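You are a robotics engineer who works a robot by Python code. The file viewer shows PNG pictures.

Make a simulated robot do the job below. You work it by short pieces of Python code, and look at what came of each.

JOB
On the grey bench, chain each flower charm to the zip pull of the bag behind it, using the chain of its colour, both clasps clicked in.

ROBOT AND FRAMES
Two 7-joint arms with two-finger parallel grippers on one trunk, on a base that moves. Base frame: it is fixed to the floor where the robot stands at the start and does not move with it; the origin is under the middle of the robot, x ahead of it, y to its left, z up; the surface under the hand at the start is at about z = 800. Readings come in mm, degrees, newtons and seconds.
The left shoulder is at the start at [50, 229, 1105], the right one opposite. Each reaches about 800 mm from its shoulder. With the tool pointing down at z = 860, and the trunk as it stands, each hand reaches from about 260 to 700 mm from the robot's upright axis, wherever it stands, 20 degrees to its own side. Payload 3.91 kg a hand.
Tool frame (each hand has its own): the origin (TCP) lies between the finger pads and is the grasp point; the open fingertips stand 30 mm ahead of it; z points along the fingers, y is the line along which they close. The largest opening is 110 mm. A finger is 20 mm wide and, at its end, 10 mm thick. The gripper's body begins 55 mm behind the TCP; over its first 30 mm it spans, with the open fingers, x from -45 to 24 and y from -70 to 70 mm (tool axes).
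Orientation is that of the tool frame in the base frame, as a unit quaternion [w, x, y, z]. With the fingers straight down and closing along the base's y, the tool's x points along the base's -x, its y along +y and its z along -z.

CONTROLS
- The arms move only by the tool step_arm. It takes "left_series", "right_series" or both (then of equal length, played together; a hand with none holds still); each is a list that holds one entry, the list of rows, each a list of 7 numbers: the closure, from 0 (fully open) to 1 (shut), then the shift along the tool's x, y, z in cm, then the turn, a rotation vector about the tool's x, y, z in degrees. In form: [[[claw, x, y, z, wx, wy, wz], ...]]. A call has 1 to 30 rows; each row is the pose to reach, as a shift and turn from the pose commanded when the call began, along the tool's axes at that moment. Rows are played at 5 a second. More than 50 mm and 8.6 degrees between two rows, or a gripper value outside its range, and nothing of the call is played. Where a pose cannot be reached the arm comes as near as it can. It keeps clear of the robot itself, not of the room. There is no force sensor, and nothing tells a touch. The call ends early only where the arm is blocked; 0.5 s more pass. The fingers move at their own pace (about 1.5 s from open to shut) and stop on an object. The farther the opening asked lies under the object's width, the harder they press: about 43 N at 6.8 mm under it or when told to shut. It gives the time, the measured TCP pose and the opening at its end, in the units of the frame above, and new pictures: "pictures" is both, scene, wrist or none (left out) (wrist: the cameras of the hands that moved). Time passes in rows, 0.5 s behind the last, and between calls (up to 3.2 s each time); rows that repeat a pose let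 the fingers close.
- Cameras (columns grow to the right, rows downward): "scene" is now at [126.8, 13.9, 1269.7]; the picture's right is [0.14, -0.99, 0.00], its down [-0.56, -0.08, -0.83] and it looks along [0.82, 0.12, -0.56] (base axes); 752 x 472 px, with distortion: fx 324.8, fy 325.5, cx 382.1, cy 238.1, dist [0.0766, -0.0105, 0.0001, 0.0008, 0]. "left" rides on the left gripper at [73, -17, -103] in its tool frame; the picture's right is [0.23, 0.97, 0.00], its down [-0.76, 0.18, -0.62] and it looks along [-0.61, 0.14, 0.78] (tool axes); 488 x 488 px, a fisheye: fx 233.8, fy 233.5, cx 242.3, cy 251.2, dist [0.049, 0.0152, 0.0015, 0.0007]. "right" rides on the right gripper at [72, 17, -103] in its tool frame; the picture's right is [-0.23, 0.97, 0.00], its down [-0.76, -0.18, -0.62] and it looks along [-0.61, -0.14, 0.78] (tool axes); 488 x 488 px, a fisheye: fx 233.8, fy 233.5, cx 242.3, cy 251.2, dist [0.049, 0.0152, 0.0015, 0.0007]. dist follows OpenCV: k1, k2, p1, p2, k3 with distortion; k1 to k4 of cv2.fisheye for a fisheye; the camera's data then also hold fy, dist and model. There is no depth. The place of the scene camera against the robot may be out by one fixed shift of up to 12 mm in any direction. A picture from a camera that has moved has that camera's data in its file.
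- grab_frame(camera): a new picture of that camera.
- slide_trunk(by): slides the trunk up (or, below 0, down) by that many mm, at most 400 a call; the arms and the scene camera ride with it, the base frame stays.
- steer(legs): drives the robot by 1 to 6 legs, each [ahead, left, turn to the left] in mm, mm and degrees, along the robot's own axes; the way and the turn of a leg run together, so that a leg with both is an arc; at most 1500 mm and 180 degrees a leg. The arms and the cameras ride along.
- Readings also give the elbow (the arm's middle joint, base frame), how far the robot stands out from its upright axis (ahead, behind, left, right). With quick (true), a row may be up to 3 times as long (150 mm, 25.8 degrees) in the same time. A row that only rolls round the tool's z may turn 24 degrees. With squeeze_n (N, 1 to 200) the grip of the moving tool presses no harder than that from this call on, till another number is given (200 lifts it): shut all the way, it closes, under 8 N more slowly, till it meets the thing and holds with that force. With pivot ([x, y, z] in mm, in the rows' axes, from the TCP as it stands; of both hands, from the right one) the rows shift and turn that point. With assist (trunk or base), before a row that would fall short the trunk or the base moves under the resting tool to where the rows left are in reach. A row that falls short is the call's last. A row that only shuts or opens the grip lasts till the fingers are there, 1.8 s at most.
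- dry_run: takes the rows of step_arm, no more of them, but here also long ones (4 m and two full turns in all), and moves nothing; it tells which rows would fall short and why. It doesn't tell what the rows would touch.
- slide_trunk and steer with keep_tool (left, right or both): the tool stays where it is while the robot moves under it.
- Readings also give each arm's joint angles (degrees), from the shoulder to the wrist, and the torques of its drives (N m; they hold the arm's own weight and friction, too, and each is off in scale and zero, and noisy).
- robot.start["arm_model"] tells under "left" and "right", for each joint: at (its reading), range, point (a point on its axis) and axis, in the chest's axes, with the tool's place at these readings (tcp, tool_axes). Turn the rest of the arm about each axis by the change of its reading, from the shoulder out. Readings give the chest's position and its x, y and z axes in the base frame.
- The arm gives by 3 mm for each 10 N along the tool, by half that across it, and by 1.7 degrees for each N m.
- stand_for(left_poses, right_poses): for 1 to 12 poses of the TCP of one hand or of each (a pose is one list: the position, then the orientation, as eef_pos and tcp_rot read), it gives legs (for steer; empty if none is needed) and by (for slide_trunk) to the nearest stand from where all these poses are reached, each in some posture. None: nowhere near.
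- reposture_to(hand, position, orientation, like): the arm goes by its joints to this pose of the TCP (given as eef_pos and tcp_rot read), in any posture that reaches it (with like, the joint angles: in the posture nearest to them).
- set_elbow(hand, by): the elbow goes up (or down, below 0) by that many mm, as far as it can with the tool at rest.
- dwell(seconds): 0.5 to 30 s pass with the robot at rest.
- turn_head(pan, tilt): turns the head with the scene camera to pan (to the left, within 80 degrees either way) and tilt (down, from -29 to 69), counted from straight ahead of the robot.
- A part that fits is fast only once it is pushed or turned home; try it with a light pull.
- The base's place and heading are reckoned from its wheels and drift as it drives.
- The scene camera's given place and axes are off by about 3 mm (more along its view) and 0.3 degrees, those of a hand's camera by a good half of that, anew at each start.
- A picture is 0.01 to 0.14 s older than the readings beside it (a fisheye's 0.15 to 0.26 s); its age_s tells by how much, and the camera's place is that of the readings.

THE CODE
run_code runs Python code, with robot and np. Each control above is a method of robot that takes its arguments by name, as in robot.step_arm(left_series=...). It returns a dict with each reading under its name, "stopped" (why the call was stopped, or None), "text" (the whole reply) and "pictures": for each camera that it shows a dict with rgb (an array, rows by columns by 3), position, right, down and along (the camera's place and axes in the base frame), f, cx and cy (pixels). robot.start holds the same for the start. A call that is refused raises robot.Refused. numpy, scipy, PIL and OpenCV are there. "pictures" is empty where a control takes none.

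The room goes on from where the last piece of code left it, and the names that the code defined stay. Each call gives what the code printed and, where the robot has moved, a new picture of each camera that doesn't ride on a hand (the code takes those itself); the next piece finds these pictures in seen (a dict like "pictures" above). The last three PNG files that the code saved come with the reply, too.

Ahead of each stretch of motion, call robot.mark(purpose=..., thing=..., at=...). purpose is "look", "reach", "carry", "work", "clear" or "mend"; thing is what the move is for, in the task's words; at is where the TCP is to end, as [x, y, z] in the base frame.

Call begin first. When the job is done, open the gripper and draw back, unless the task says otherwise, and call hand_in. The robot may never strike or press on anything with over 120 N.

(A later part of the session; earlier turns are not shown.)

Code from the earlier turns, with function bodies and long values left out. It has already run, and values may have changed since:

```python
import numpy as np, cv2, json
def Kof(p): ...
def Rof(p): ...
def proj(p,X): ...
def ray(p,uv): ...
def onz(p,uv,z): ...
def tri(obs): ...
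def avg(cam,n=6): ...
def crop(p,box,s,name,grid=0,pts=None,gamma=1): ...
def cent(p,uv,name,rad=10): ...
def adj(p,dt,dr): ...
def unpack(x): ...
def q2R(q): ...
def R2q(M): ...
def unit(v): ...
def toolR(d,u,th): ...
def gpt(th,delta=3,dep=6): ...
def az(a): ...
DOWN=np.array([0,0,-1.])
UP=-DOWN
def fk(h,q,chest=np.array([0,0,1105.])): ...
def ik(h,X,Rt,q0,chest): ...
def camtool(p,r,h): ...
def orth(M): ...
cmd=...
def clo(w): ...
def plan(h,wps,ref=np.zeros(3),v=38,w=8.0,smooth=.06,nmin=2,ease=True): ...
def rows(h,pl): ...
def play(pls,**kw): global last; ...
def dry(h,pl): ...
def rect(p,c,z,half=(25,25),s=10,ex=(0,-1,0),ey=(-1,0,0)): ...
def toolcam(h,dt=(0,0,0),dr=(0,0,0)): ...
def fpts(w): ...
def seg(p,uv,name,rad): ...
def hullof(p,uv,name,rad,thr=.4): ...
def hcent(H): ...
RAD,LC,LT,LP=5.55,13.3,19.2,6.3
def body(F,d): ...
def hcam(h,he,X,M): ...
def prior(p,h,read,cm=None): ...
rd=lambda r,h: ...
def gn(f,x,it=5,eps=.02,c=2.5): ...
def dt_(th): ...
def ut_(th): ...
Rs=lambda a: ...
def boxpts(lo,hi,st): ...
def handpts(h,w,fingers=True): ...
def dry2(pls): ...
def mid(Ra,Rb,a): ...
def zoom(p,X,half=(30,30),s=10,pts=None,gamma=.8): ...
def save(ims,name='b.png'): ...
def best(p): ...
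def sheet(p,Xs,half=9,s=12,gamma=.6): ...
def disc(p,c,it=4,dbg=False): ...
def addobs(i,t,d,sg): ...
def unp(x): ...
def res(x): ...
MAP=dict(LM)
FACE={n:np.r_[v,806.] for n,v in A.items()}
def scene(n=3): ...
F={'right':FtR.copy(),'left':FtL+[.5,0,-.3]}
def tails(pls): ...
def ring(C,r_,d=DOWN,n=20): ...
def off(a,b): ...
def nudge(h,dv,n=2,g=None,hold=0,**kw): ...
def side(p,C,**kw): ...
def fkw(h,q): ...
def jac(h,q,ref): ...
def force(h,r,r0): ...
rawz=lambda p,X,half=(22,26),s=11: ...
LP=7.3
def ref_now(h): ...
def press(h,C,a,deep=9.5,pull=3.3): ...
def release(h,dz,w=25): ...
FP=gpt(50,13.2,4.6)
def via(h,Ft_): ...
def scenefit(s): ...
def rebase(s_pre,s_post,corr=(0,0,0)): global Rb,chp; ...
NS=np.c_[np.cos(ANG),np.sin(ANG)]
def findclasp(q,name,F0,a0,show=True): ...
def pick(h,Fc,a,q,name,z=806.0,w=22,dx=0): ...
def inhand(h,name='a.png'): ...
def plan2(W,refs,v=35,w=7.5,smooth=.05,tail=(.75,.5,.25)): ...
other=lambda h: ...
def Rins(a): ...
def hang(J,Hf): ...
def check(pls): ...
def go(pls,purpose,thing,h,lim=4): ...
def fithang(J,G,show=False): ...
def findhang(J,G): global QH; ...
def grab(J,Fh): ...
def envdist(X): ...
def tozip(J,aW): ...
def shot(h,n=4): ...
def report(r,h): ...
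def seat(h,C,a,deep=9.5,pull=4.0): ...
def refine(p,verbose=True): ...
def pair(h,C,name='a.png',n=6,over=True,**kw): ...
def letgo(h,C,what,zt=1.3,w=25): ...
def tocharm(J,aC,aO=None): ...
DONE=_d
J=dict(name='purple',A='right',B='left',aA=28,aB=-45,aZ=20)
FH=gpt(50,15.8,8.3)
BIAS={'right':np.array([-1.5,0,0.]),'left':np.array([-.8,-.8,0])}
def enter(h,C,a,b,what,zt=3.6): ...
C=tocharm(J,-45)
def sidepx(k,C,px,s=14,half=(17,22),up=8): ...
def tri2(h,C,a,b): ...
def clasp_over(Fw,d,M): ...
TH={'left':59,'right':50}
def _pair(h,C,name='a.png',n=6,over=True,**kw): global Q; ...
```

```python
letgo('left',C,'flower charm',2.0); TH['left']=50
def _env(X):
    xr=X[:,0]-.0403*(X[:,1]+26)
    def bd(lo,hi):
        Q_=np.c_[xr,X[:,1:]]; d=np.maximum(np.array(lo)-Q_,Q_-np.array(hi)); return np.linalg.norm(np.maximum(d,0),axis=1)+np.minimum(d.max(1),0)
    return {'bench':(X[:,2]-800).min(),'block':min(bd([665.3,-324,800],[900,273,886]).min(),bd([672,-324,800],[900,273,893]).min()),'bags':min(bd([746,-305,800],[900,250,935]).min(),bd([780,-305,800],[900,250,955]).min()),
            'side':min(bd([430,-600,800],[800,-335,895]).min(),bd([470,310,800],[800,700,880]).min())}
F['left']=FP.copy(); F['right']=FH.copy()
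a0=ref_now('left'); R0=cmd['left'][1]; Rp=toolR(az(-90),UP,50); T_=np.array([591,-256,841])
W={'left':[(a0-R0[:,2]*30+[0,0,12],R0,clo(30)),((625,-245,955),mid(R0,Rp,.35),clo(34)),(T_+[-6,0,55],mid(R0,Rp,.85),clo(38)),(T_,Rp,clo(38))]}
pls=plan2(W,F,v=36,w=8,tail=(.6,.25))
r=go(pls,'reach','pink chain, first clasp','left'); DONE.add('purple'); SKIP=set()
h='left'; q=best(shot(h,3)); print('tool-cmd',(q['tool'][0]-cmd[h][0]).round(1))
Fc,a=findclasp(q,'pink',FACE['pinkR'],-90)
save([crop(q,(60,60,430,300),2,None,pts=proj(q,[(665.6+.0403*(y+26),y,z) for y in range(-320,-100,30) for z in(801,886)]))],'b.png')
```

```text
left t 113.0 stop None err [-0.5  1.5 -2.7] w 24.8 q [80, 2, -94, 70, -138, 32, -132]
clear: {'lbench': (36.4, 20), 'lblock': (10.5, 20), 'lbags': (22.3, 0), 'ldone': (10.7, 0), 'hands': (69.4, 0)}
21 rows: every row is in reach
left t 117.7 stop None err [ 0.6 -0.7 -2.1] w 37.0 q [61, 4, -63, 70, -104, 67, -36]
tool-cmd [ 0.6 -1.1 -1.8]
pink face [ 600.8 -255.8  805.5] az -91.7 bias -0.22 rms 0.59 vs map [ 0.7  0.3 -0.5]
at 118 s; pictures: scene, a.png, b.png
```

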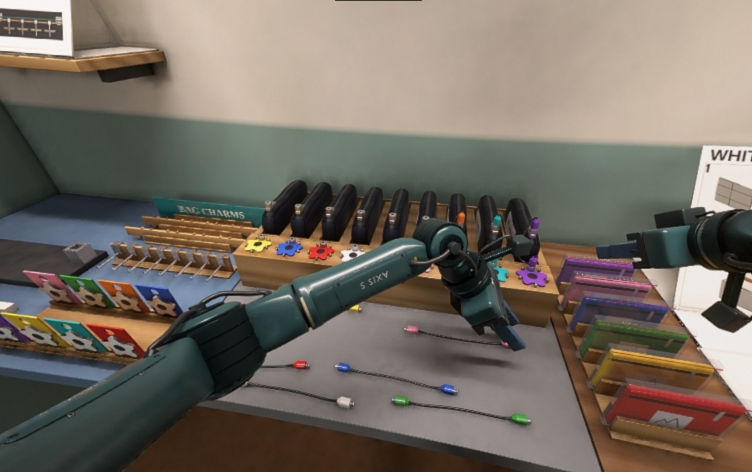

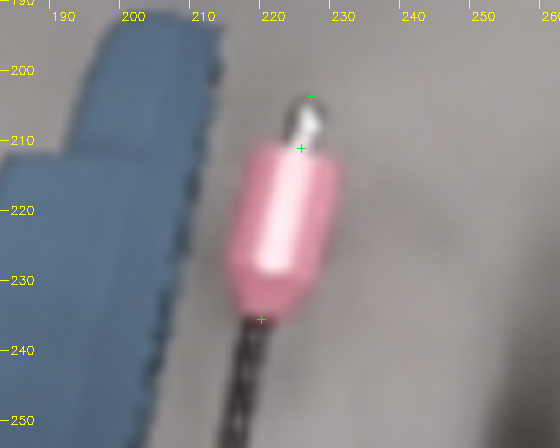

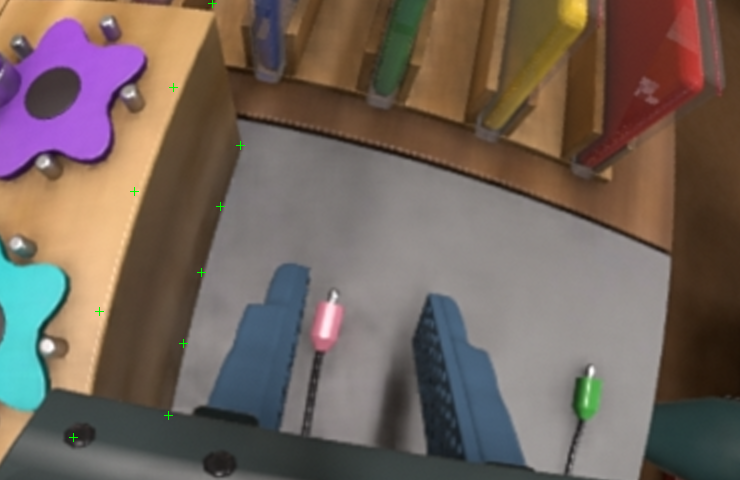

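```python
def _env(X):
    xr=X[:,0]-.0403*(X[:,1]+26)
    def bd(lo,hi):
        Q_=np.c_[xr,X[:,1:]]; d=np.maximum(np.array(lo)-Q_,Q_-np.array(hi)); return np.linalg.norm(np.maximum(d,0),axis=1)+np.minimum(d.max(1),0)
    return {'bench':(X[:,2]-800).min(),'block':min(bd([662.7,-324,800],[900,273,886]).min(),bd([672,-324,800],[900,273,893]).min()),'bags':min(bd([746,-305,800],[900,250,935]).min(),bd([780,-305,800],[900,250,955]).min()),
            'side':min(bd([430,-600,800],[800,-335,895]).min(),bd([470,310,800],[800,700,880]).min())}
_=pick('left',Fc,-90.5,q,'pink',z=806.6,w=37,dx=-9.5)
```

```text
clear: {'lbench': (2.0, 3), 'lblock': (3.8, 3), 'hands': (100.6, 0)}
left t 119.8 stop None err [ 0.3 -0.8 -1.8] w 9.7 q [58, 3, -64, 67, -104, 64, -40]
at 120 s; pictures: scene, a.png
```

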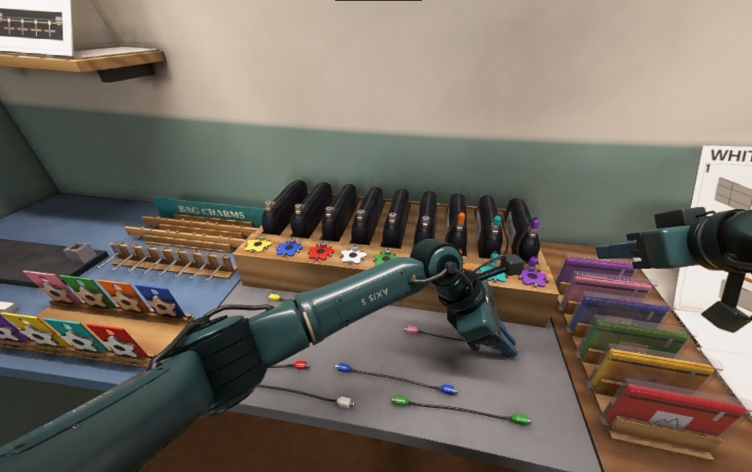

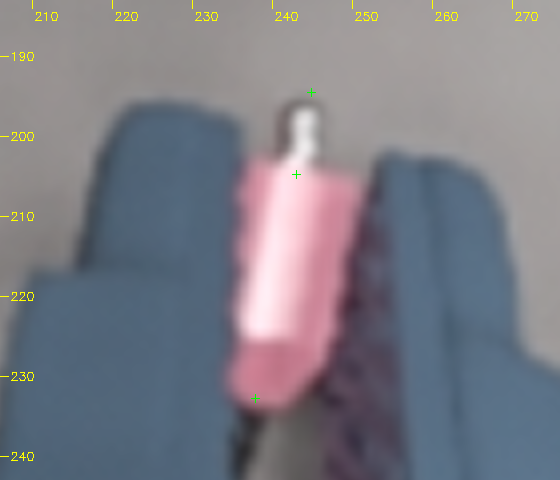

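```python
FH=gpt(50,15.8,10); F['right']=FH.copy()
J=dict(name='pink',A='left',B='right',aA=-35,aB=38,aZ=-34)
Hf=np.array([606,-105,995.]); G=hang(J,Hf); RA=Rins(J['aA']); RB=Rins(J['aB']); pg=G-az(J['aB'])*45+[0,0,3]
R0=cmd['left'][1]; b0=ref_now('right'); Rb0=cmd['right'][1]
W={'left':[((584,-250,840),mid(R0,RA,.05),1),((578,-205,915),mid(R0,RA,.42),1),((584,-150,980),mid(R0,RA,.75),1),((598,-120,995),mid(R0,RA,.94),1),(Hf,RA,1)],
   'right':[(b0,Rb0,clo(32)),((655,-365,952),mid(Rb0,RB,.2),clo(32)),((600,-270,935),mid(Rb0,RB,.7),clo(32)),(pg+[-5,-42,18],RB,clo(32)),(pg,RB,clo(32))]}
pls=plan2(W,F,v=34,w=8); r=go(pls,'carry','pink chain up to the other hand','left')
```

```text
clear: {'rside': (29.8, 14), 'lbench': (17.5, 0), 'lblock': (6.8, 0), 'hands': (68.2, 19)}
20 rows: every row is in reach
left t 124.3 stop None err [ 0.2 -1.3 -1.6] w 9.7 q [86, 34, -80, 116, -127, 65, -127]
right t 124.3 stop None err [ 1.  -1.2 -0.2] w 32.3 q [84, 41, -103, 120, -148, 47, -114]
at 124 s; pictures: scene
```

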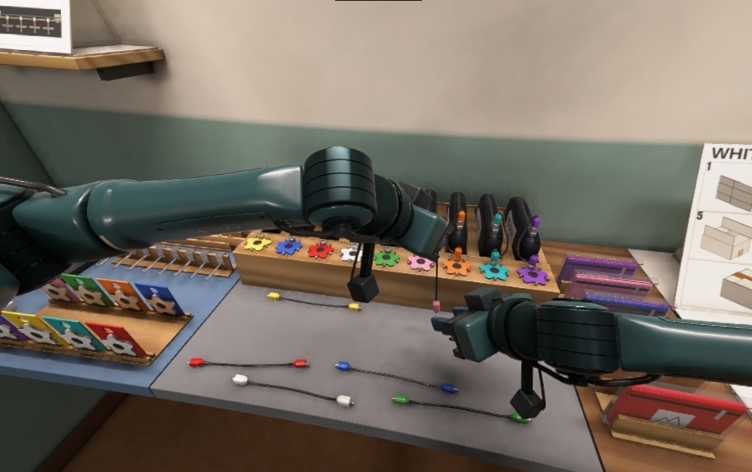

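```python
Fh=findhang(J,G)
```

```text
left discs ['wh', 'gr', 'pi', 'te', 'pu'] tool-cmd [ 0.3 -2.1 -2.4] [-0.02  0.02 -0.01] rms 0.5
hanging face [ 610.8 -116.8  859.7] vs guess [-1.5 -7.4 -0.8] bias [ 0.04 -0.17] rms 0.95
at 125 s; pictures: a.png
```

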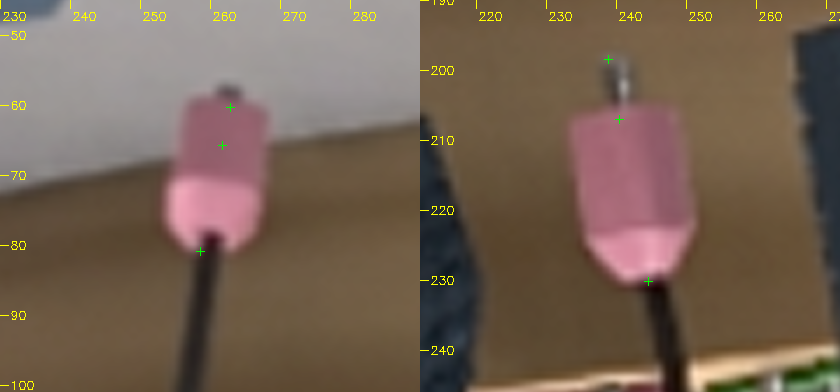

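```python
def octa(Fw,d,roll,ex):
    d=unit(d); e1=unit(ex-(ex@d)*d); e2=np.cross(d,e1); c,s=np.cos(np.radians(roll)),np.sin(np.radians(roll)); a,b=c*e1+s*e2,-s*e1+c*e2
    k=np.array([(5.5,3.5),(3.5,5.5),(-3.5,5.5),(-5.5,3.5),(-5.5,-3.5),(-3.5,-5.5),(3.5,-5.5),(5.5,-3.5)]); r_=np.outer(k[:,0],a)+np.outer(k[:,1],b)
    return np.r_[Fw+r_,Fw-LC*d+r_,Fw-LT*d+.47*r_]
def fithang(J,G,show=False):
    Hs={}; ex=az(J['aB']); ey=az(J['aB']+90)
    for k,q in QH.items():
        H=hullof(q,proj(q,G+[0,0,9])[0],J['name'],20,.4); Hs[k]=(H@NS.T).max(0)
    dd=lambda x: unit(DOWN+np.radians(x[3])*ex+np.radians(x[4])*ey)
    bestr=None
    for roll in(-30,0,30):
        def f(x): return np.concatenate([((proj(q,octa(x[:3]+(x[8:11] if k==J['A'] else 0),dd(x),x[5],ex))@NS.T).max(0)+x[6+i]-Hs[k])/.4 for i,(k,q) in enumerate(QH.items())]+[x[6:8]/.5,x[3:5]/6,x[8:11]/1.,[(x[5]-roll)/15]])
        x,rr,_=gn(f,np.r_[G,0,0,roll,0,0,0,0,0],5,eps=.1)
        if bestr is None or rr@rr<bestr[1]@bestr[1]: bestr=(x,rr)
    x,rr=bestr; Fh=x[:3]; J['d']=dd(x); print('hanging face',Fh.round(1),'vs guess',(Fh-G).round(1),'tilt fwd %.1f left %.1f roll %.0f'%tuple(x[3:6]),'bias',x[6:].round(1),'rms %.2f'%np.sqrt(np.mean(rr**2)))
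    if show: save([zoom(q,Fh+[0,0,9],(30,28),7,pts=np.array([Fh,Fh+LP*J['d'],Fh-LT*J['d']])+(x[8:11] if k==J['A'] else 0)) for k,q in QH.items()],'a.png')
    return Fh
Fh=fithang(J,G,True)
Ta=tri([(QH['left'],(260,78.7)),(QH['right'],(245.3,230))]); Pa=tri([(QH['left'],(262.7,58.6)),(QH['right'],(240.5,197.8))]); print(Ta,Pa); d=unit(Pa[0]-Ta[0]); print(np.degrees([d@az(38),d@az(128)]))
```

```text
hanging face [ 611.2 -116.6  859.8] vs guess [-1.1 -7.2 -0.7] tilt fwd 1.6 left -0.3 roll -31 bias [-0.4 -0.6 -0.7  0.4 -1.1] rms 0.88
(array([ 610.15 , -115.746,  878.304]), [array([-0.5,  1. ]), array([ 0.7, -0.9])]) (array([ 608.849, -116.245,  852.474]), [array([-0. ,  0.1]), array([ 0.1, -0.1])])
[-2.951  0.903]
at 125 s; pictures: a.png
```

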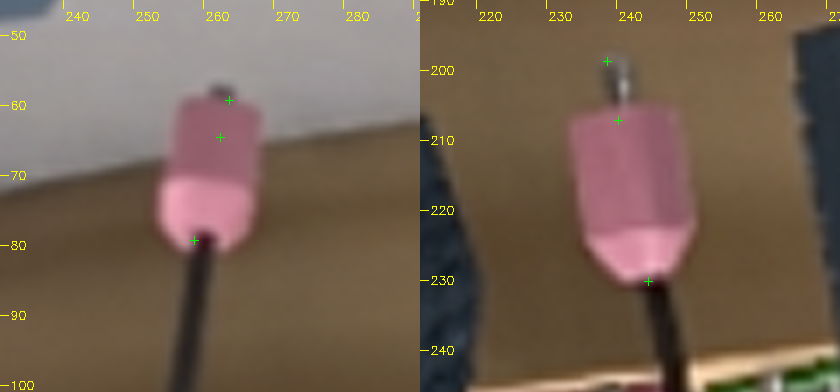

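```python
_=grab(J,np.array([610,-116.3,859.8]))
```

```text
clear: {'rblock': (25.8, 3), 'hands': (38.0, 4)}
5 rows: every row is in reach
right t 127.3 stop None err [-1.5  2.5  0.1] w 9.3 q [86, 35, -104, 112, -145, 44, -115]
at 128 s; pictures: scene, a.png
```

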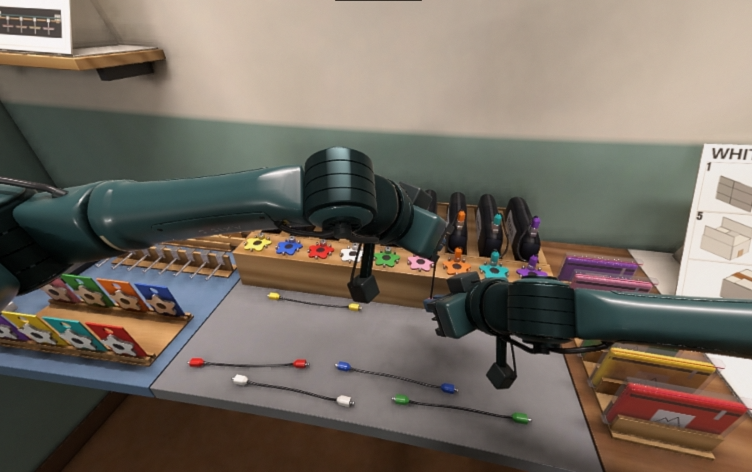

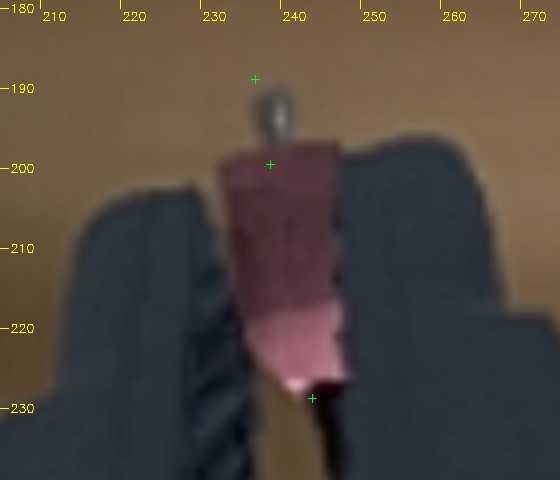

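```python
def viewB(h,name='b.png'):
    global CB
    X,M=Q[h]['tool']; CB=X+M@F[h]; d=M@dt_(TH[h])
    save([side(Q[k],CB,over=[([CB,CB+LP*d,CB-LT*d],(0,255,0))],s=12,half=(20,20),up=6)[0] for k in(h,other(h))],name)
Z=tozip(J,34); print(np.round(Q['ex'],2)[:,:2].tolist()); viewB('right')
```

```text
tail gap [128, 117, 109, 104, 103, 106, 106, 107, 108, 110, 111]
clear: {'rblock': (29.0, 0), 'rdone': (38.3, 10), 'lbags': (9.4, 10), 'ldone': (41.9, 10), 'hands': (40.5, 0)}
11 rows: every row is in reach
left t 130.6 stop None err [-0.3 -0.9  0.2] w 9.7 q [84, 23, -82, 77, -117, 48, -154]
right t 130.6 stop None err [-0.   0.6 -1.5] w 9.3 q [104, 38, -105, 94, -104, 37, -147]
face - socket by pose [ 0.2 -0.9 10.8] tool-cmd [ 0.2 -0.9 -1. ] discs 5 8
[[-0.46, -0.89], [0.67, -0.74]]
at 131 s; pictures: scene, a.png, b.png
```

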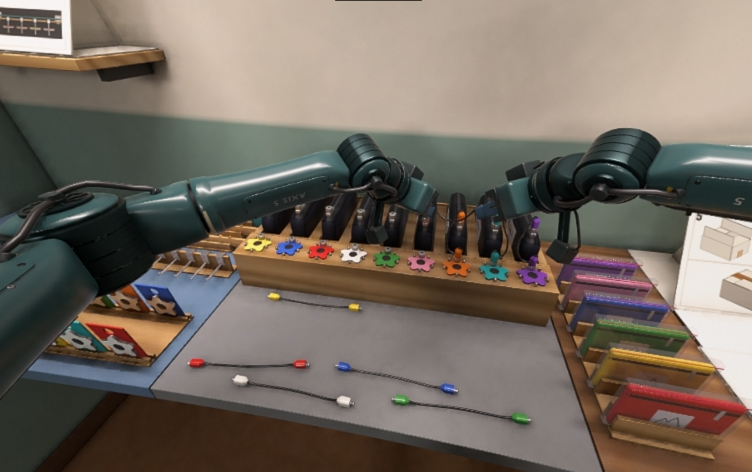

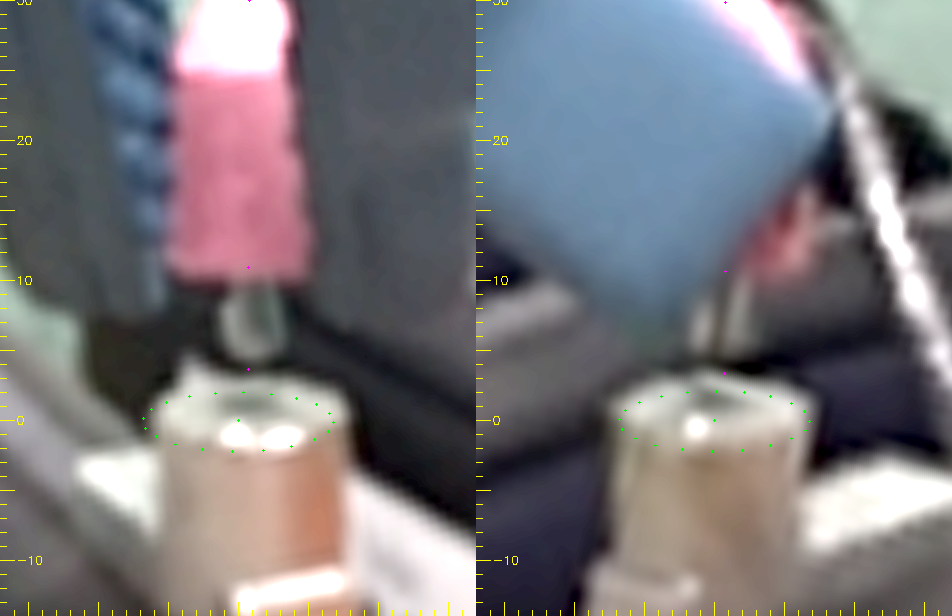

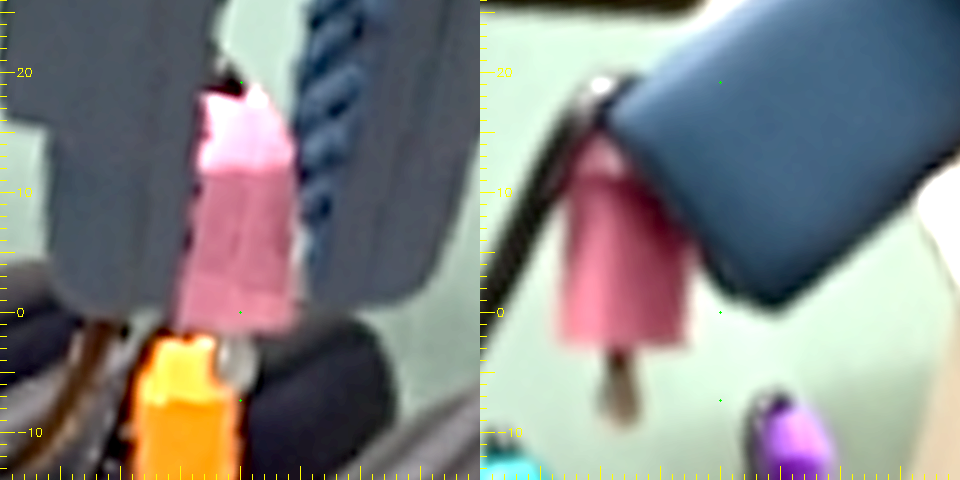

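```python
def measB(h,fa,fb,ta,tb):
    o=other(h); kw=dict(s=12,half=(20,20),up=6); X,M=Q[h]['tool']
    T=lambda a,b: tri([(Q[h],sidepx(h,CB,a,**kw)),(Q[o],sidepx(o,CB,(b[0]-480,b[1]),**kw))])
    Fa,e1=T(fa,fb); Ta,e2=T(ta,tb); dd=M.T@unit(Fa-Ta); print('face in tool',(M.T@(Fa-X)).round(1),e1,'was',F[h].round(1),'theta %.1f side %.1f'%(np.degrees(np.arctan2(dd[0],dd[2])),np.degrees(dd[1])),e2)
    return M.T@(Fa-X)
f=measB('right',(236,322),(621,342),(238,168),(627,178)); F['right']=np.array([f[0],0,f[2]])
enter('left',Z,0,1.05,'zip pull')
```

```text
face in tool [ 5.4 -0.6 40.5] [array([0.1, 0.4]), array([-0. , -0.4])] was [ 8.5  0.  32.5] theta 47.9 side 0.2 [array([0.1, 0.4]), array([ 0. , -0.4])]
e [ 1.  -0.5  0. ] corr [-0.5  0.5 -0. ] dz -8.2
left t 131.8 stop None err [ 0.7 -1.2  3.6] w 9.7 q [83, 23, -82, 77, -118, 47, -153]
force [-2.8  2.4  6.9]
face - socket by pose [-0.4 -0.3  5.9] tool-cmd [-0.  -0.7  2.2] discs 5 8
at 132 s; pictures: scene, a.png
```

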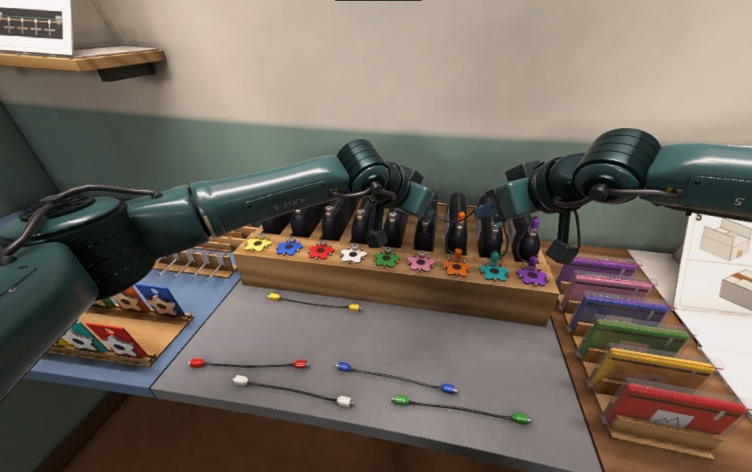

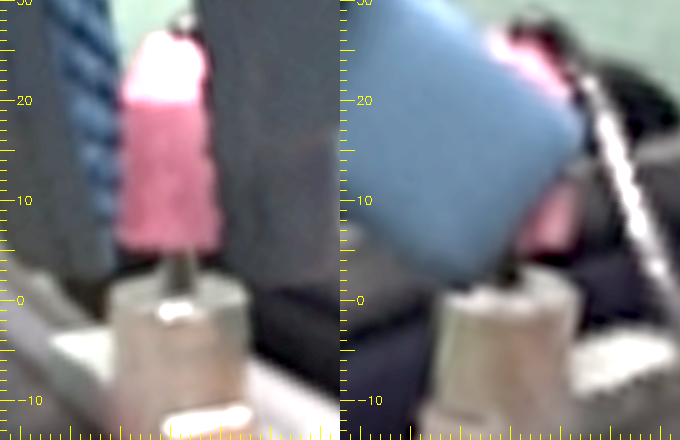

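```python
seat('left',Z,J['aZ'],deep=9.5,pull=6.0)
```

```text
left t 134.0 stop None err [-0.7 -2.1 -0.8] w 9.7 q [83, 23, -82, 77, -118, 48, -153]
force [-2.   1.8  0.1]
face - socket by pose [-1.3 -0.1  2.3] tool-cmd [-0.7 -0.7 -3.6] discs 5 8
at 134 s; pictures: scene, a.png
```

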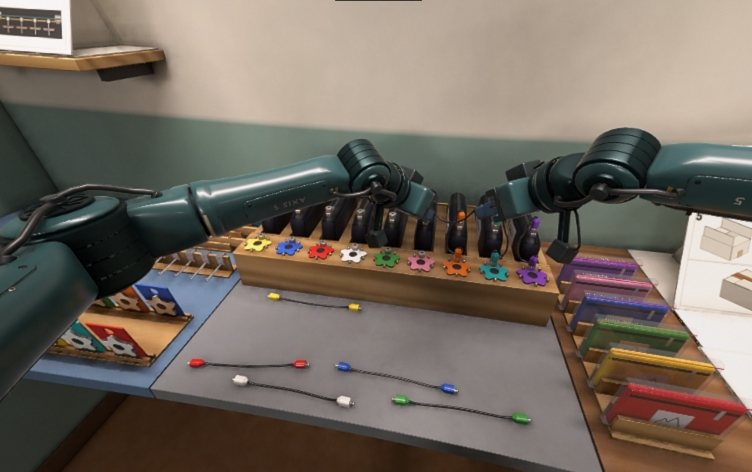

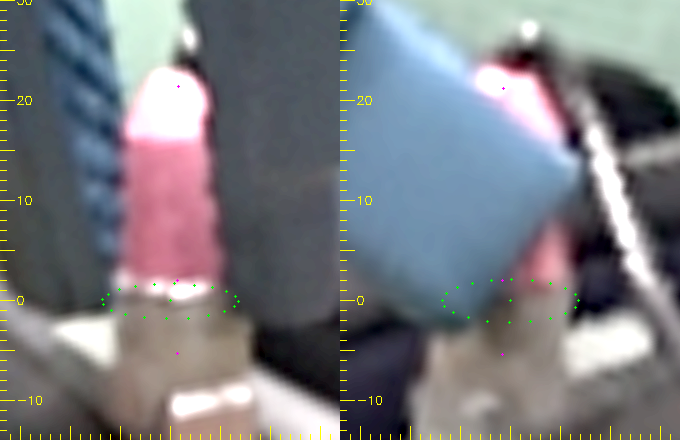

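```python
def Rins(a,th=50): return toolR(DOWN,-az(a),th)
def tocharm(J,aC,aO=None):
    A_,B_=J['A'],J['B']; sg=1 if B_=='left' else -1; C=MAP['c',J['name']]; a0=ref_now(A_); b0=ref_now(B_); RA=cmd[A_][1]; RB0=cmd[B_][1]; RB=Rins(aC,TH[B_]); J['aC']=aC
    RO=RA if aO is None else Rins(aO); O=C+[-18,-95*sg,55]; Cb=C-.5*BIAS[B_]
    W={A_:[(a0-RA[:,2]*30,RA,clo(26)),(a0+[-52,-60*sg,22],mid(RA,RO,.6),clo(30)),(O,RO,clo(30)),(O,RO,clo(30))],
       B_:[(b0+[0,-8*sg,-2],mid(RB0,RB,.2),1),(Cb+[0,45*sg,72],mid(RB0,RB,.75),1),(Cb+[0,0,42],RB,1),(Cb+[0,0,LP+4.5],RB,1)]}
    pls=plan2(W,F,v=24,w=6,tail=(.6,.35,.15)); r=go(pls,'carry',J['name']+' chain, second clasp to the flower charm',B_); J['r0']=r
    pair(B_,C); print('ex',np.round(Q['ex'],2)[:,:2].tolist()); return C
TH['right']=48.5
letgo('left',Z,'zip pull',2.5); C=tocharm(J,38)
```

```text
left t 134.7 stop None err [-0.3 -0.8  0.8] w 24.3 q [83, 23, -82, 77, -118, 47, -153]
clear: {'rblock': (19.1, 9), 'rbags': (16.6, 8), 'rdone': (23.6, 9), 'lbags': (11.9, 0), 'ldone': (43.3, 0), 'hands': (61.9, 5)}
10 rows: every row is in reach
left t 137.6 stop None err [ 0.9 -1.6 -0.9] w 29.6 q [81, 45, -81, 101, -117, 48, -151]
right t 137.6 stop None err [-0.7  0.7  1.4] w 9.3 q [95, 24, -106, 88, -117, 35, -136]
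face - socket by pose [-1.  -0.4 13.4] tool-cmd [-1.8 -0.4  1.6] discs 4 6
ex [[0.52, -0.85], [-0.73, -0.68]]
at 138 s; pictures: scene, a.png
```

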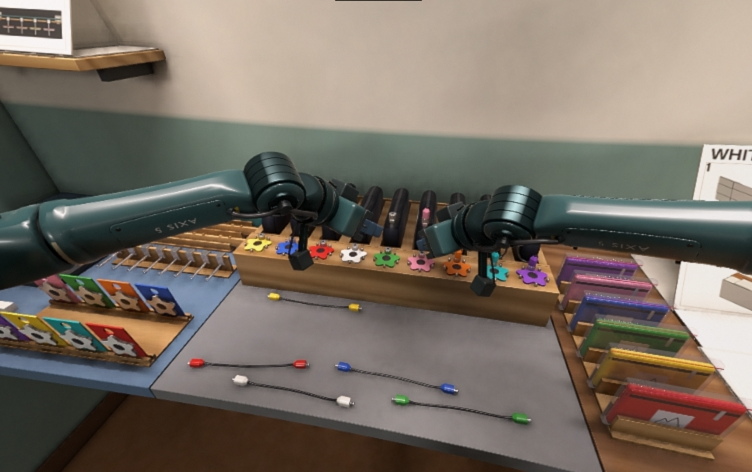

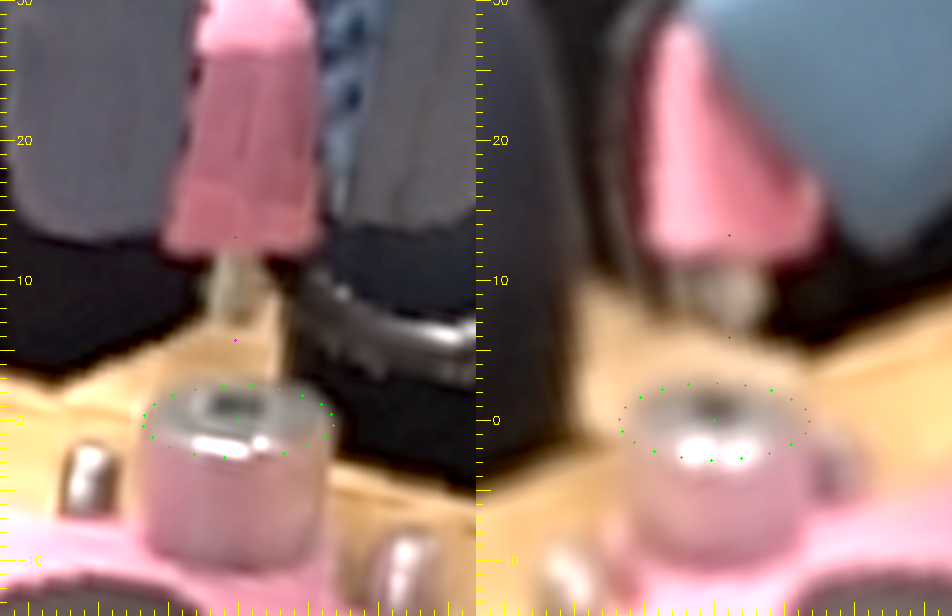

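```python
enter('right',C,-.2,1.5,'flower charm')
```

```text
e [-1.4 -0.6  0. ] corr [ 1.3  0.4 -0. ] dz -8.2
right t 138.7 stop None err [-0.3  0.3  3. ] w 9.3 q [94, 24, -106, 87, -118, 34, -136]
force [0.6 0.9 1.3]
face - socket by pose [0.2 0.1 6.3] tool-cmd [-1.8 -0.4  2.7] discs 4 6
at 139 s; pictures: scene, a.png
```

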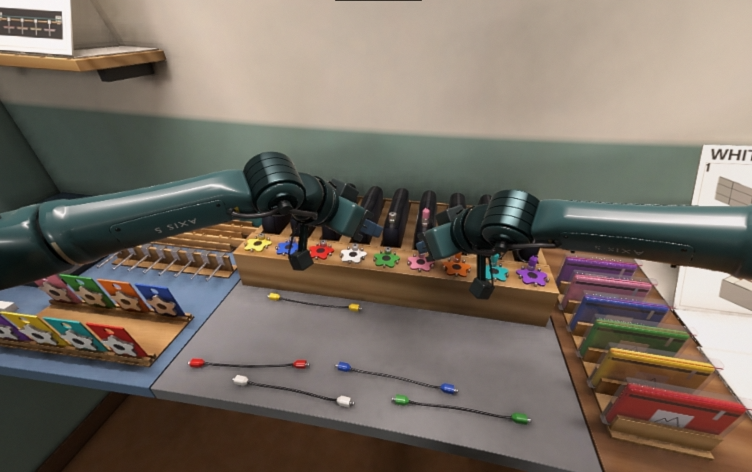

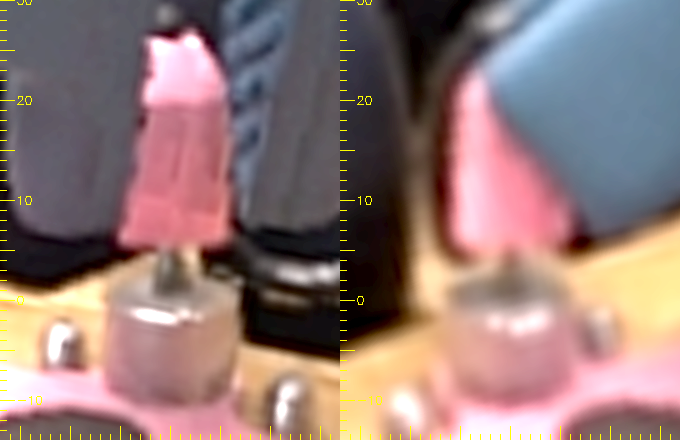

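```python
SKIP={'pink'}; seat('right',C,J['aC'],deep=9.5,pull=4.6)
```

```text
right t 140.7 stop None err [-0.3 -0.8 -1.1] w 9.3 q [94, 24, -106, 87, -118, 34, -136]
force [ 4.5  3.  -3.5]
face - socket by pose [ 0.5 -0.9  0.8] tool-cmd [-1.5 -1.4 -3.8] discs 3 5
at 141 s; pictures: scene, a.png
```

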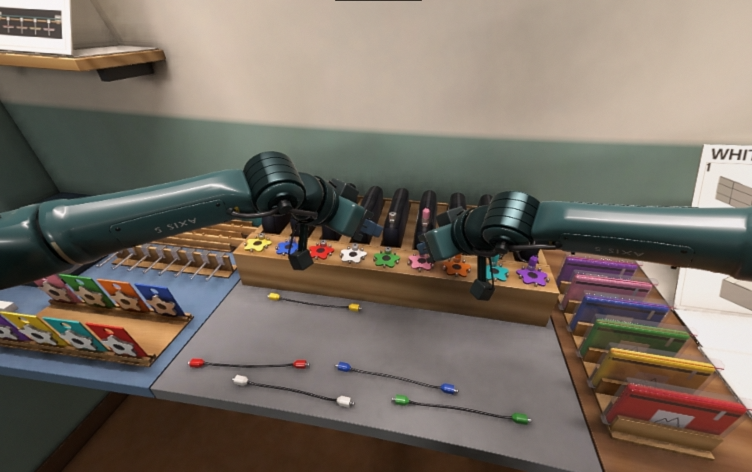

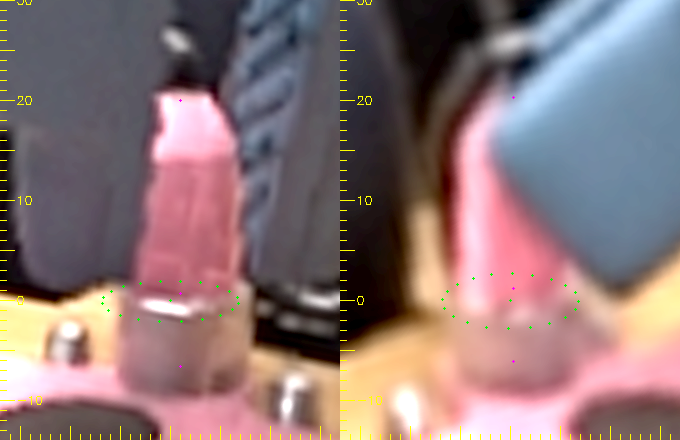

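```python
letgo('right',C,'flower charm',3.0); TH['right']=50
F['right']=FP.copy(); F['left']=FH.copy()
a0=ref_now('right'); R0=cmd['right'][1]; Rp=toolR(az(90),UP,50); T_=np.array([476,-68,841]); b0=ref_now('left'); Rb0=cmd['left'][1]
W={'right':[(a0-R0[:,2]*36,R0,clo(28)),((595,-125,945),mid(R0,Rp,.35),clo(30)),(T_+[20,-12,50],mid(R0,Rp,.85),clo(30)),(T_,Rp,clo(30))]}
pls=plan2(W,F,v=36,w=8,tail=(.6,.25))
r=go(pls,'reach','green chain, first clasp','right'); DONE.add('pink'); SKIP=set()
h='right'; q=best(shot(h,3)); print('tool-cmd',(q['tool'][0]-cmd[h][0]).round(1))
Fc,a=findclasp(q,'green',FACE['greenL'],90)
```

```text
right t 141.4 stop None err [-0.7  0.4 -0.1] w 25.4 q [94, 24, -106, 87, -118, 34, -136]
clear: {'rbench': (36.4, 19), 'rblock': (21.6, 0), 'rbags': (23.1, 0), 'rdone': (18.5, 0), 'hands': (67.5, 0)}
20 rows: every row is in reach
right t 145.9 stop None err [-1.  -0.2  1.1] w 29.5 q [80, 36, -97, 113, -91, 42, -18]
tool-cmd [-0.5  0.   1.3]
green face [473.9 -67.  805.5] az 89.5 bias -0.28 rms 0.37 vs map [-2.1  1.2 -0.5]
at 146 s; pictures: scene, a.png
```

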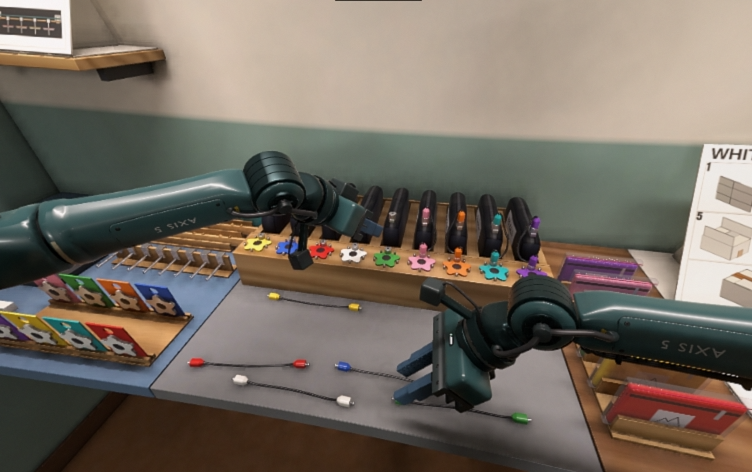

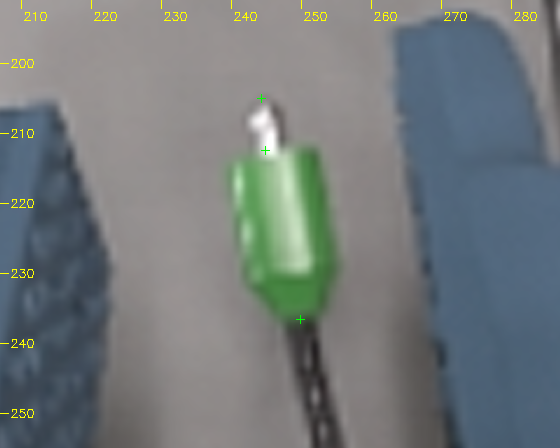

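```python
_=pick('right',Fc,89.7,q,'green',z=805.6)
```

```text
clear: {'rbench': (1.0, 3), 'hands': (107.6, 0)}
right t 147.4 stop None err [-0.9 -0.4  0.1] w 9.5 q [77, 35, -100, 110, -94, 39, -19]
at 147 s; pictures: scene, a.png
```

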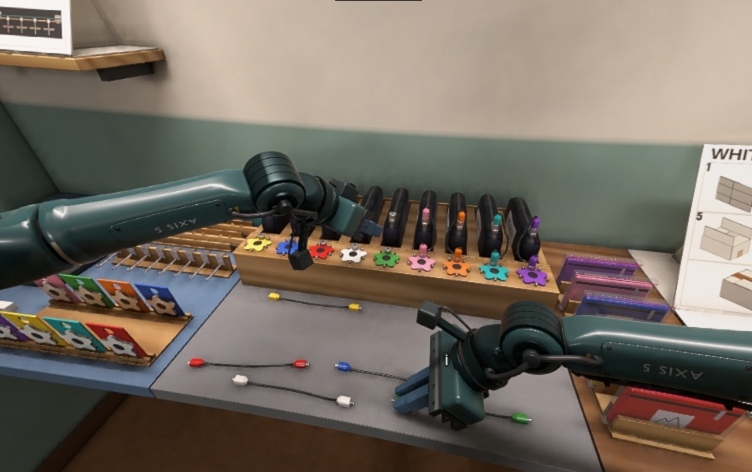

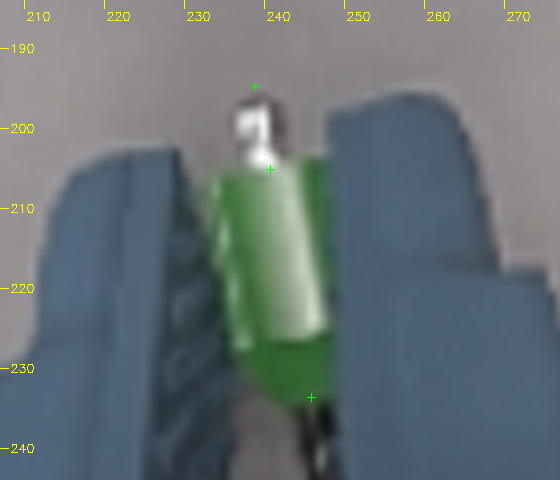

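```python
J=dict(name='green',A='right',B='left',aA=35,aB=-38,aZ=35)
Hf=np.array([608,-55,995.]); G=hang(J,Hf); RA=Rins(J['aA']); RB=Rins(J['aB']); pg=G-az(J['aB'])*45+[0,0,3]
R0=cmd['right'][1]; b0=ref_now('left'); Rb0=cmd['left'][1]
W={'right':[((475,-73,840),mid(R0,RA,.06),1),((477,-105,915),mid(R0,RA,.33),1),((488,-112,982),mid(R0,RA,.6),1),((560,-82,995),mid(R0,RA,.88),1),(Hf,RA,1)],
   'left':[(b0,Rb0,clo(32)),((660,30,950),mid(Rb0,RB,.2),clo(32)),((610,55,915),mid(Rb0,RB,.6),clo(32)),(pg+[-2,45,10],RB,clo(32)),(pg,RB,clo(32))]}
pls=plan2(W,F,v=30,w=8,tail=(.85,.6,.35,.12)); r=go(pls,'carry','green chain up to the other hand','right')
def swing(J,G,n=4):
    o=[]
    for i in range(n):
        r=robot.dwell(seconds=.5)
        k=J['A']; p=robot.grab_frame(camera=k)['pictures'][k]; c=hcent(hullof(p,proj(p,G+[0,0,9])[0],J['name'],22,.4)); o.append(onz(p,c,G[2]+9)[0][:2]-G[:2])
        if i and np.linalg.norm(o[-1]-o[-2])<.7: break
    print('swing',np.round(o,1).tolist()); return r
last=swing(J,G,6); Fh=findhang(J,G)
```

```text
clear: {'rbench': (15.5, 0), 'hands': (68.2, 20)}
21 rows: every row is in reach
right t 152.0 stop None err [0.7 2.  0.1] w 9.5 q [109, 24, -105, 111, -123, 50, -110]
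left t 152.0 stop None err [ 0.3 -0.8 -0.5] w 31.8 q [68, 51, -84, 122, -143, 48, -133]
swing [[-3.0, -5.8], [-2.0, -4.7], [-1.9, -4.5]]
right discs ['bl', 're', 'wh', 'gr', 'pi', 'or', 'te'] tool-cmd [ 1.1  0.3 -0.6] [ 0.08 -0.   -0.02] rms 0.8
hanging face [615.9 -54.5 859.9] vs guess [ 1.6 -3.9 -0.6] tilt fwd 6.5 left -0.1 roll 35 bias [-0.2 -0.6 -0.5 -0.1 -0.5] rms 0.85
at 154 s; pictures: scene, a.png
```

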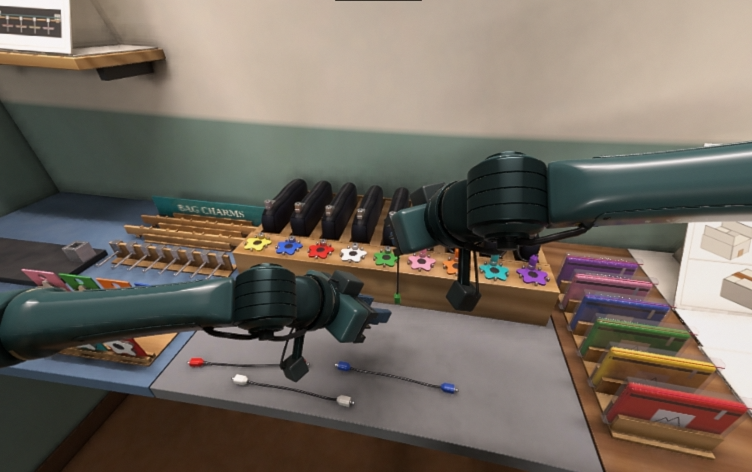

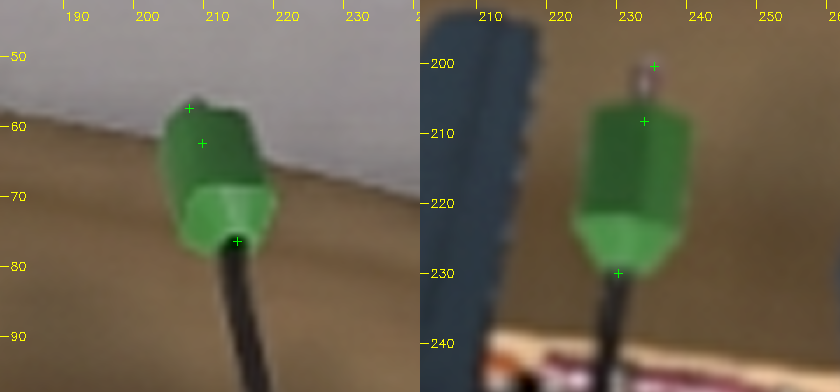

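```python
FH=gpt(50,16.8,11); _=grab(J,Fh)
```

```text
clear: {'lblock': (23.0, 4), 'hands': (29.9, 4)}
6 rows: every row is in reach
left t 156.0 stop None err [-0.  -2.6 -1. ] w 13.4 q [69, 42, -84, 113, -141, 48, -135]
at 157 s; pictures: scene, a.png
```

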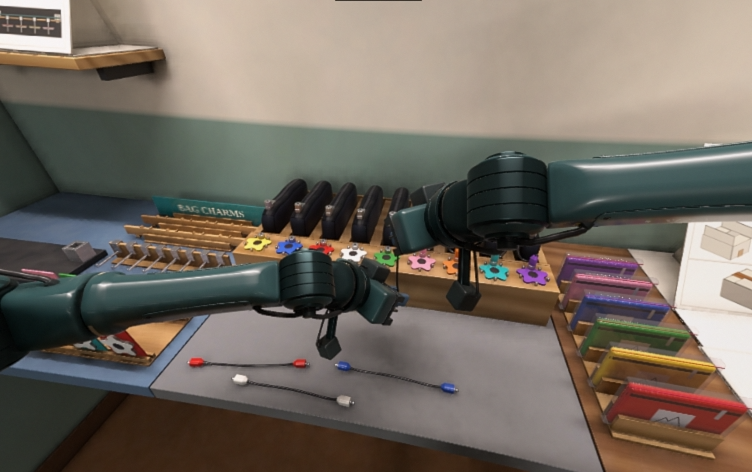

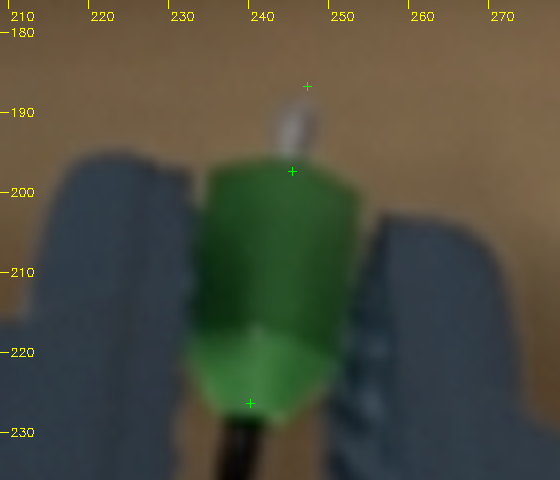

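```python
Z=tozip(J,-30); print(np.round(Q['ex'],2)[:,:2].tolist()); viewB('left')
```

```text
tail gap [127, 118, 112, 107, 103, 104, 106, 106, 107, 108, 110, 111]
clear: {'rbags': (8.1, 11), 'rdone': (23.8, 11), 'lblock': (27.5, 0), 'hands': (31.4, 0)}
12 rows: every row is in reach
right t 159.3 stop None err [ 0.8  0.1 -1.4] w 9.5 q [98, 8, -106, 66, -104, 35, -144]
left t 159.3 stop None err [ 0.4 -0.6  0.6] w 13.3 q [85, 50, -78, 96, -108, 50, -160]
face - socket by pose [-1.6 -1.2 11.3] tool-cmd [-1.5 -1.4 -0.5] discs 5 8
[[0.48, -0.88], [-0.64, -0.77]]
at 159 s; pictures: scene, a.png, b.png
```

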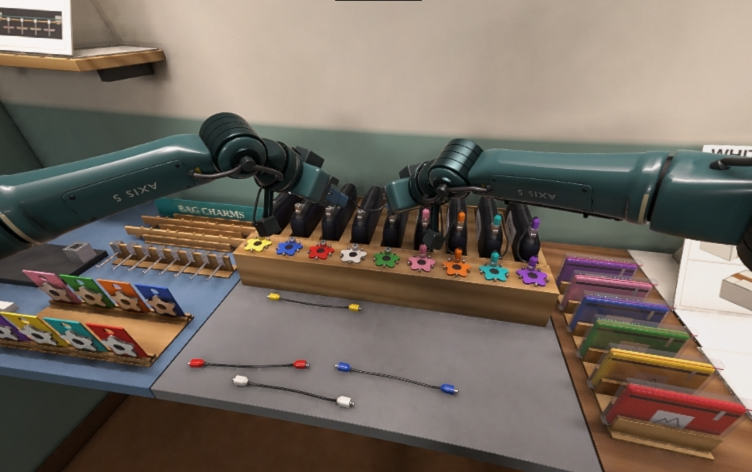

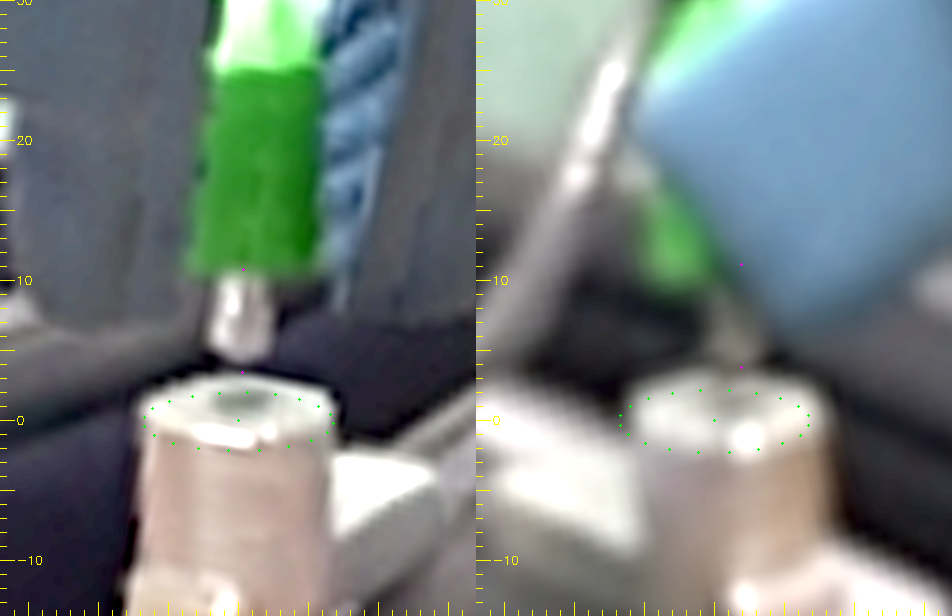

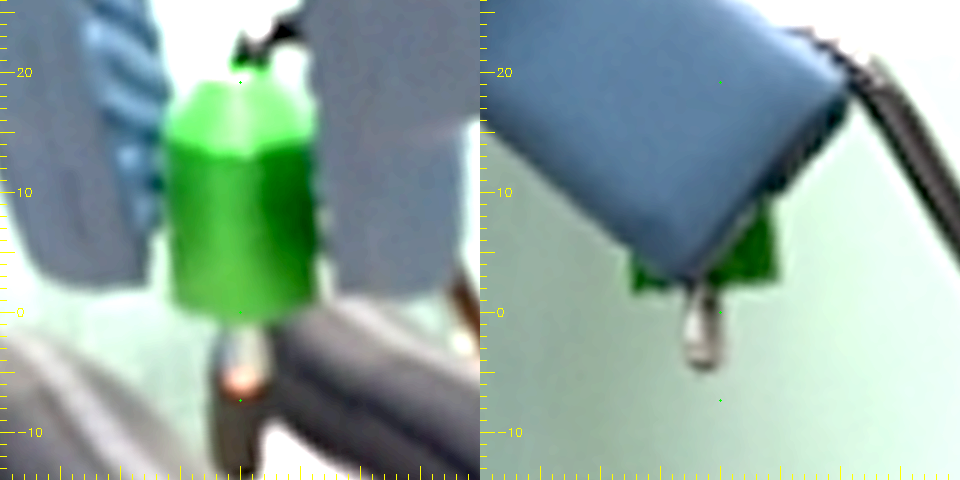

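```python
f=measB('left',(244,303),(706,288),(242,145),(692,130)); F['left']=np.array([f[0],0,f[2]]); TH['left']=45.5
enter('right',Z,.35,.2,'zip pull')
```

```text
face in tool [ 9.5 -0.5 30.4] [array([-0.1,  0.7]), array([ 0. , -0.6])] was [ 9.9  0.  32.4] theta 45.2 side -0.1 [array([-0.1,  0.6]), array([-0. , -0.6])]
e [ 0.1 -0.3  0. ] corr [-0.1 -0.3 -0. ] dz -8.2
right t 160.3 stop None err [-0.3  0.6  3.4] w 9.5 q [98, 8, -106, 66, -104, 34, -143]
force [-1.2 -1.2  4.5]
face - socket by pose [-0.9 -1.2  6.7] tool-cmd [-0.8 -1.1  2.9] discs 5 8
at 160 s; pictures: scene, a.png
```

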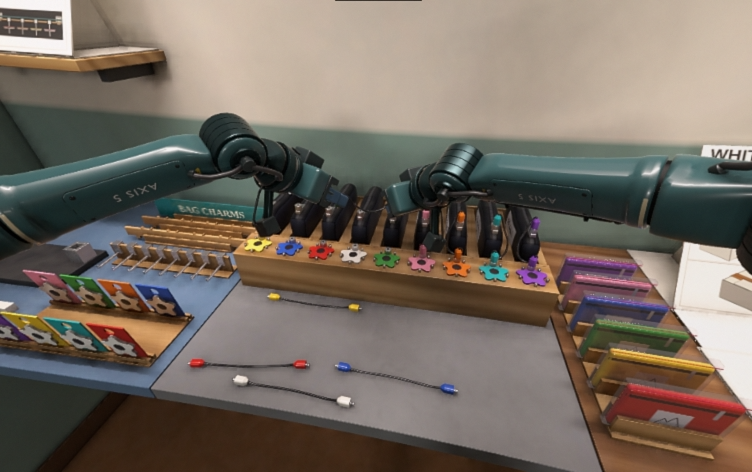

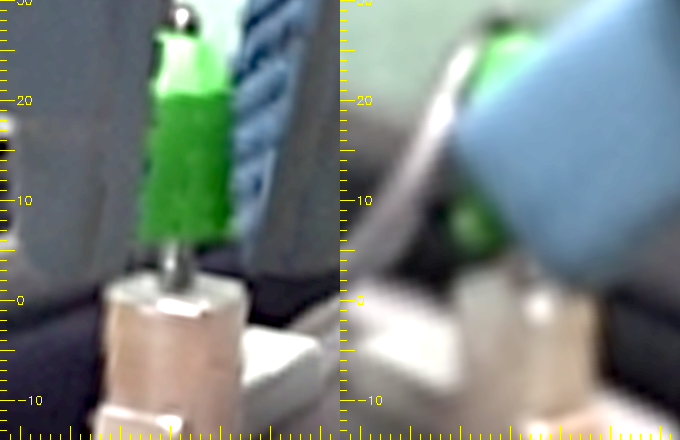

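```python
seat('right',Z,J['aZ'],deep=10,pull=6.0)
```

```text
right t 162.3 stop None err [ 0.5 -0.  -2.1] w 9.5 q [98, 8, -106, 66, -104, 34, -143]
force [ 1.2  0.5 -1.8]
face - socket by pose [ 0.4 -0.3  4.9] tool-cmd [ 0.6 -0.  -1. ] discs 0 8
at 162 s; pictures: scene, a.png
```

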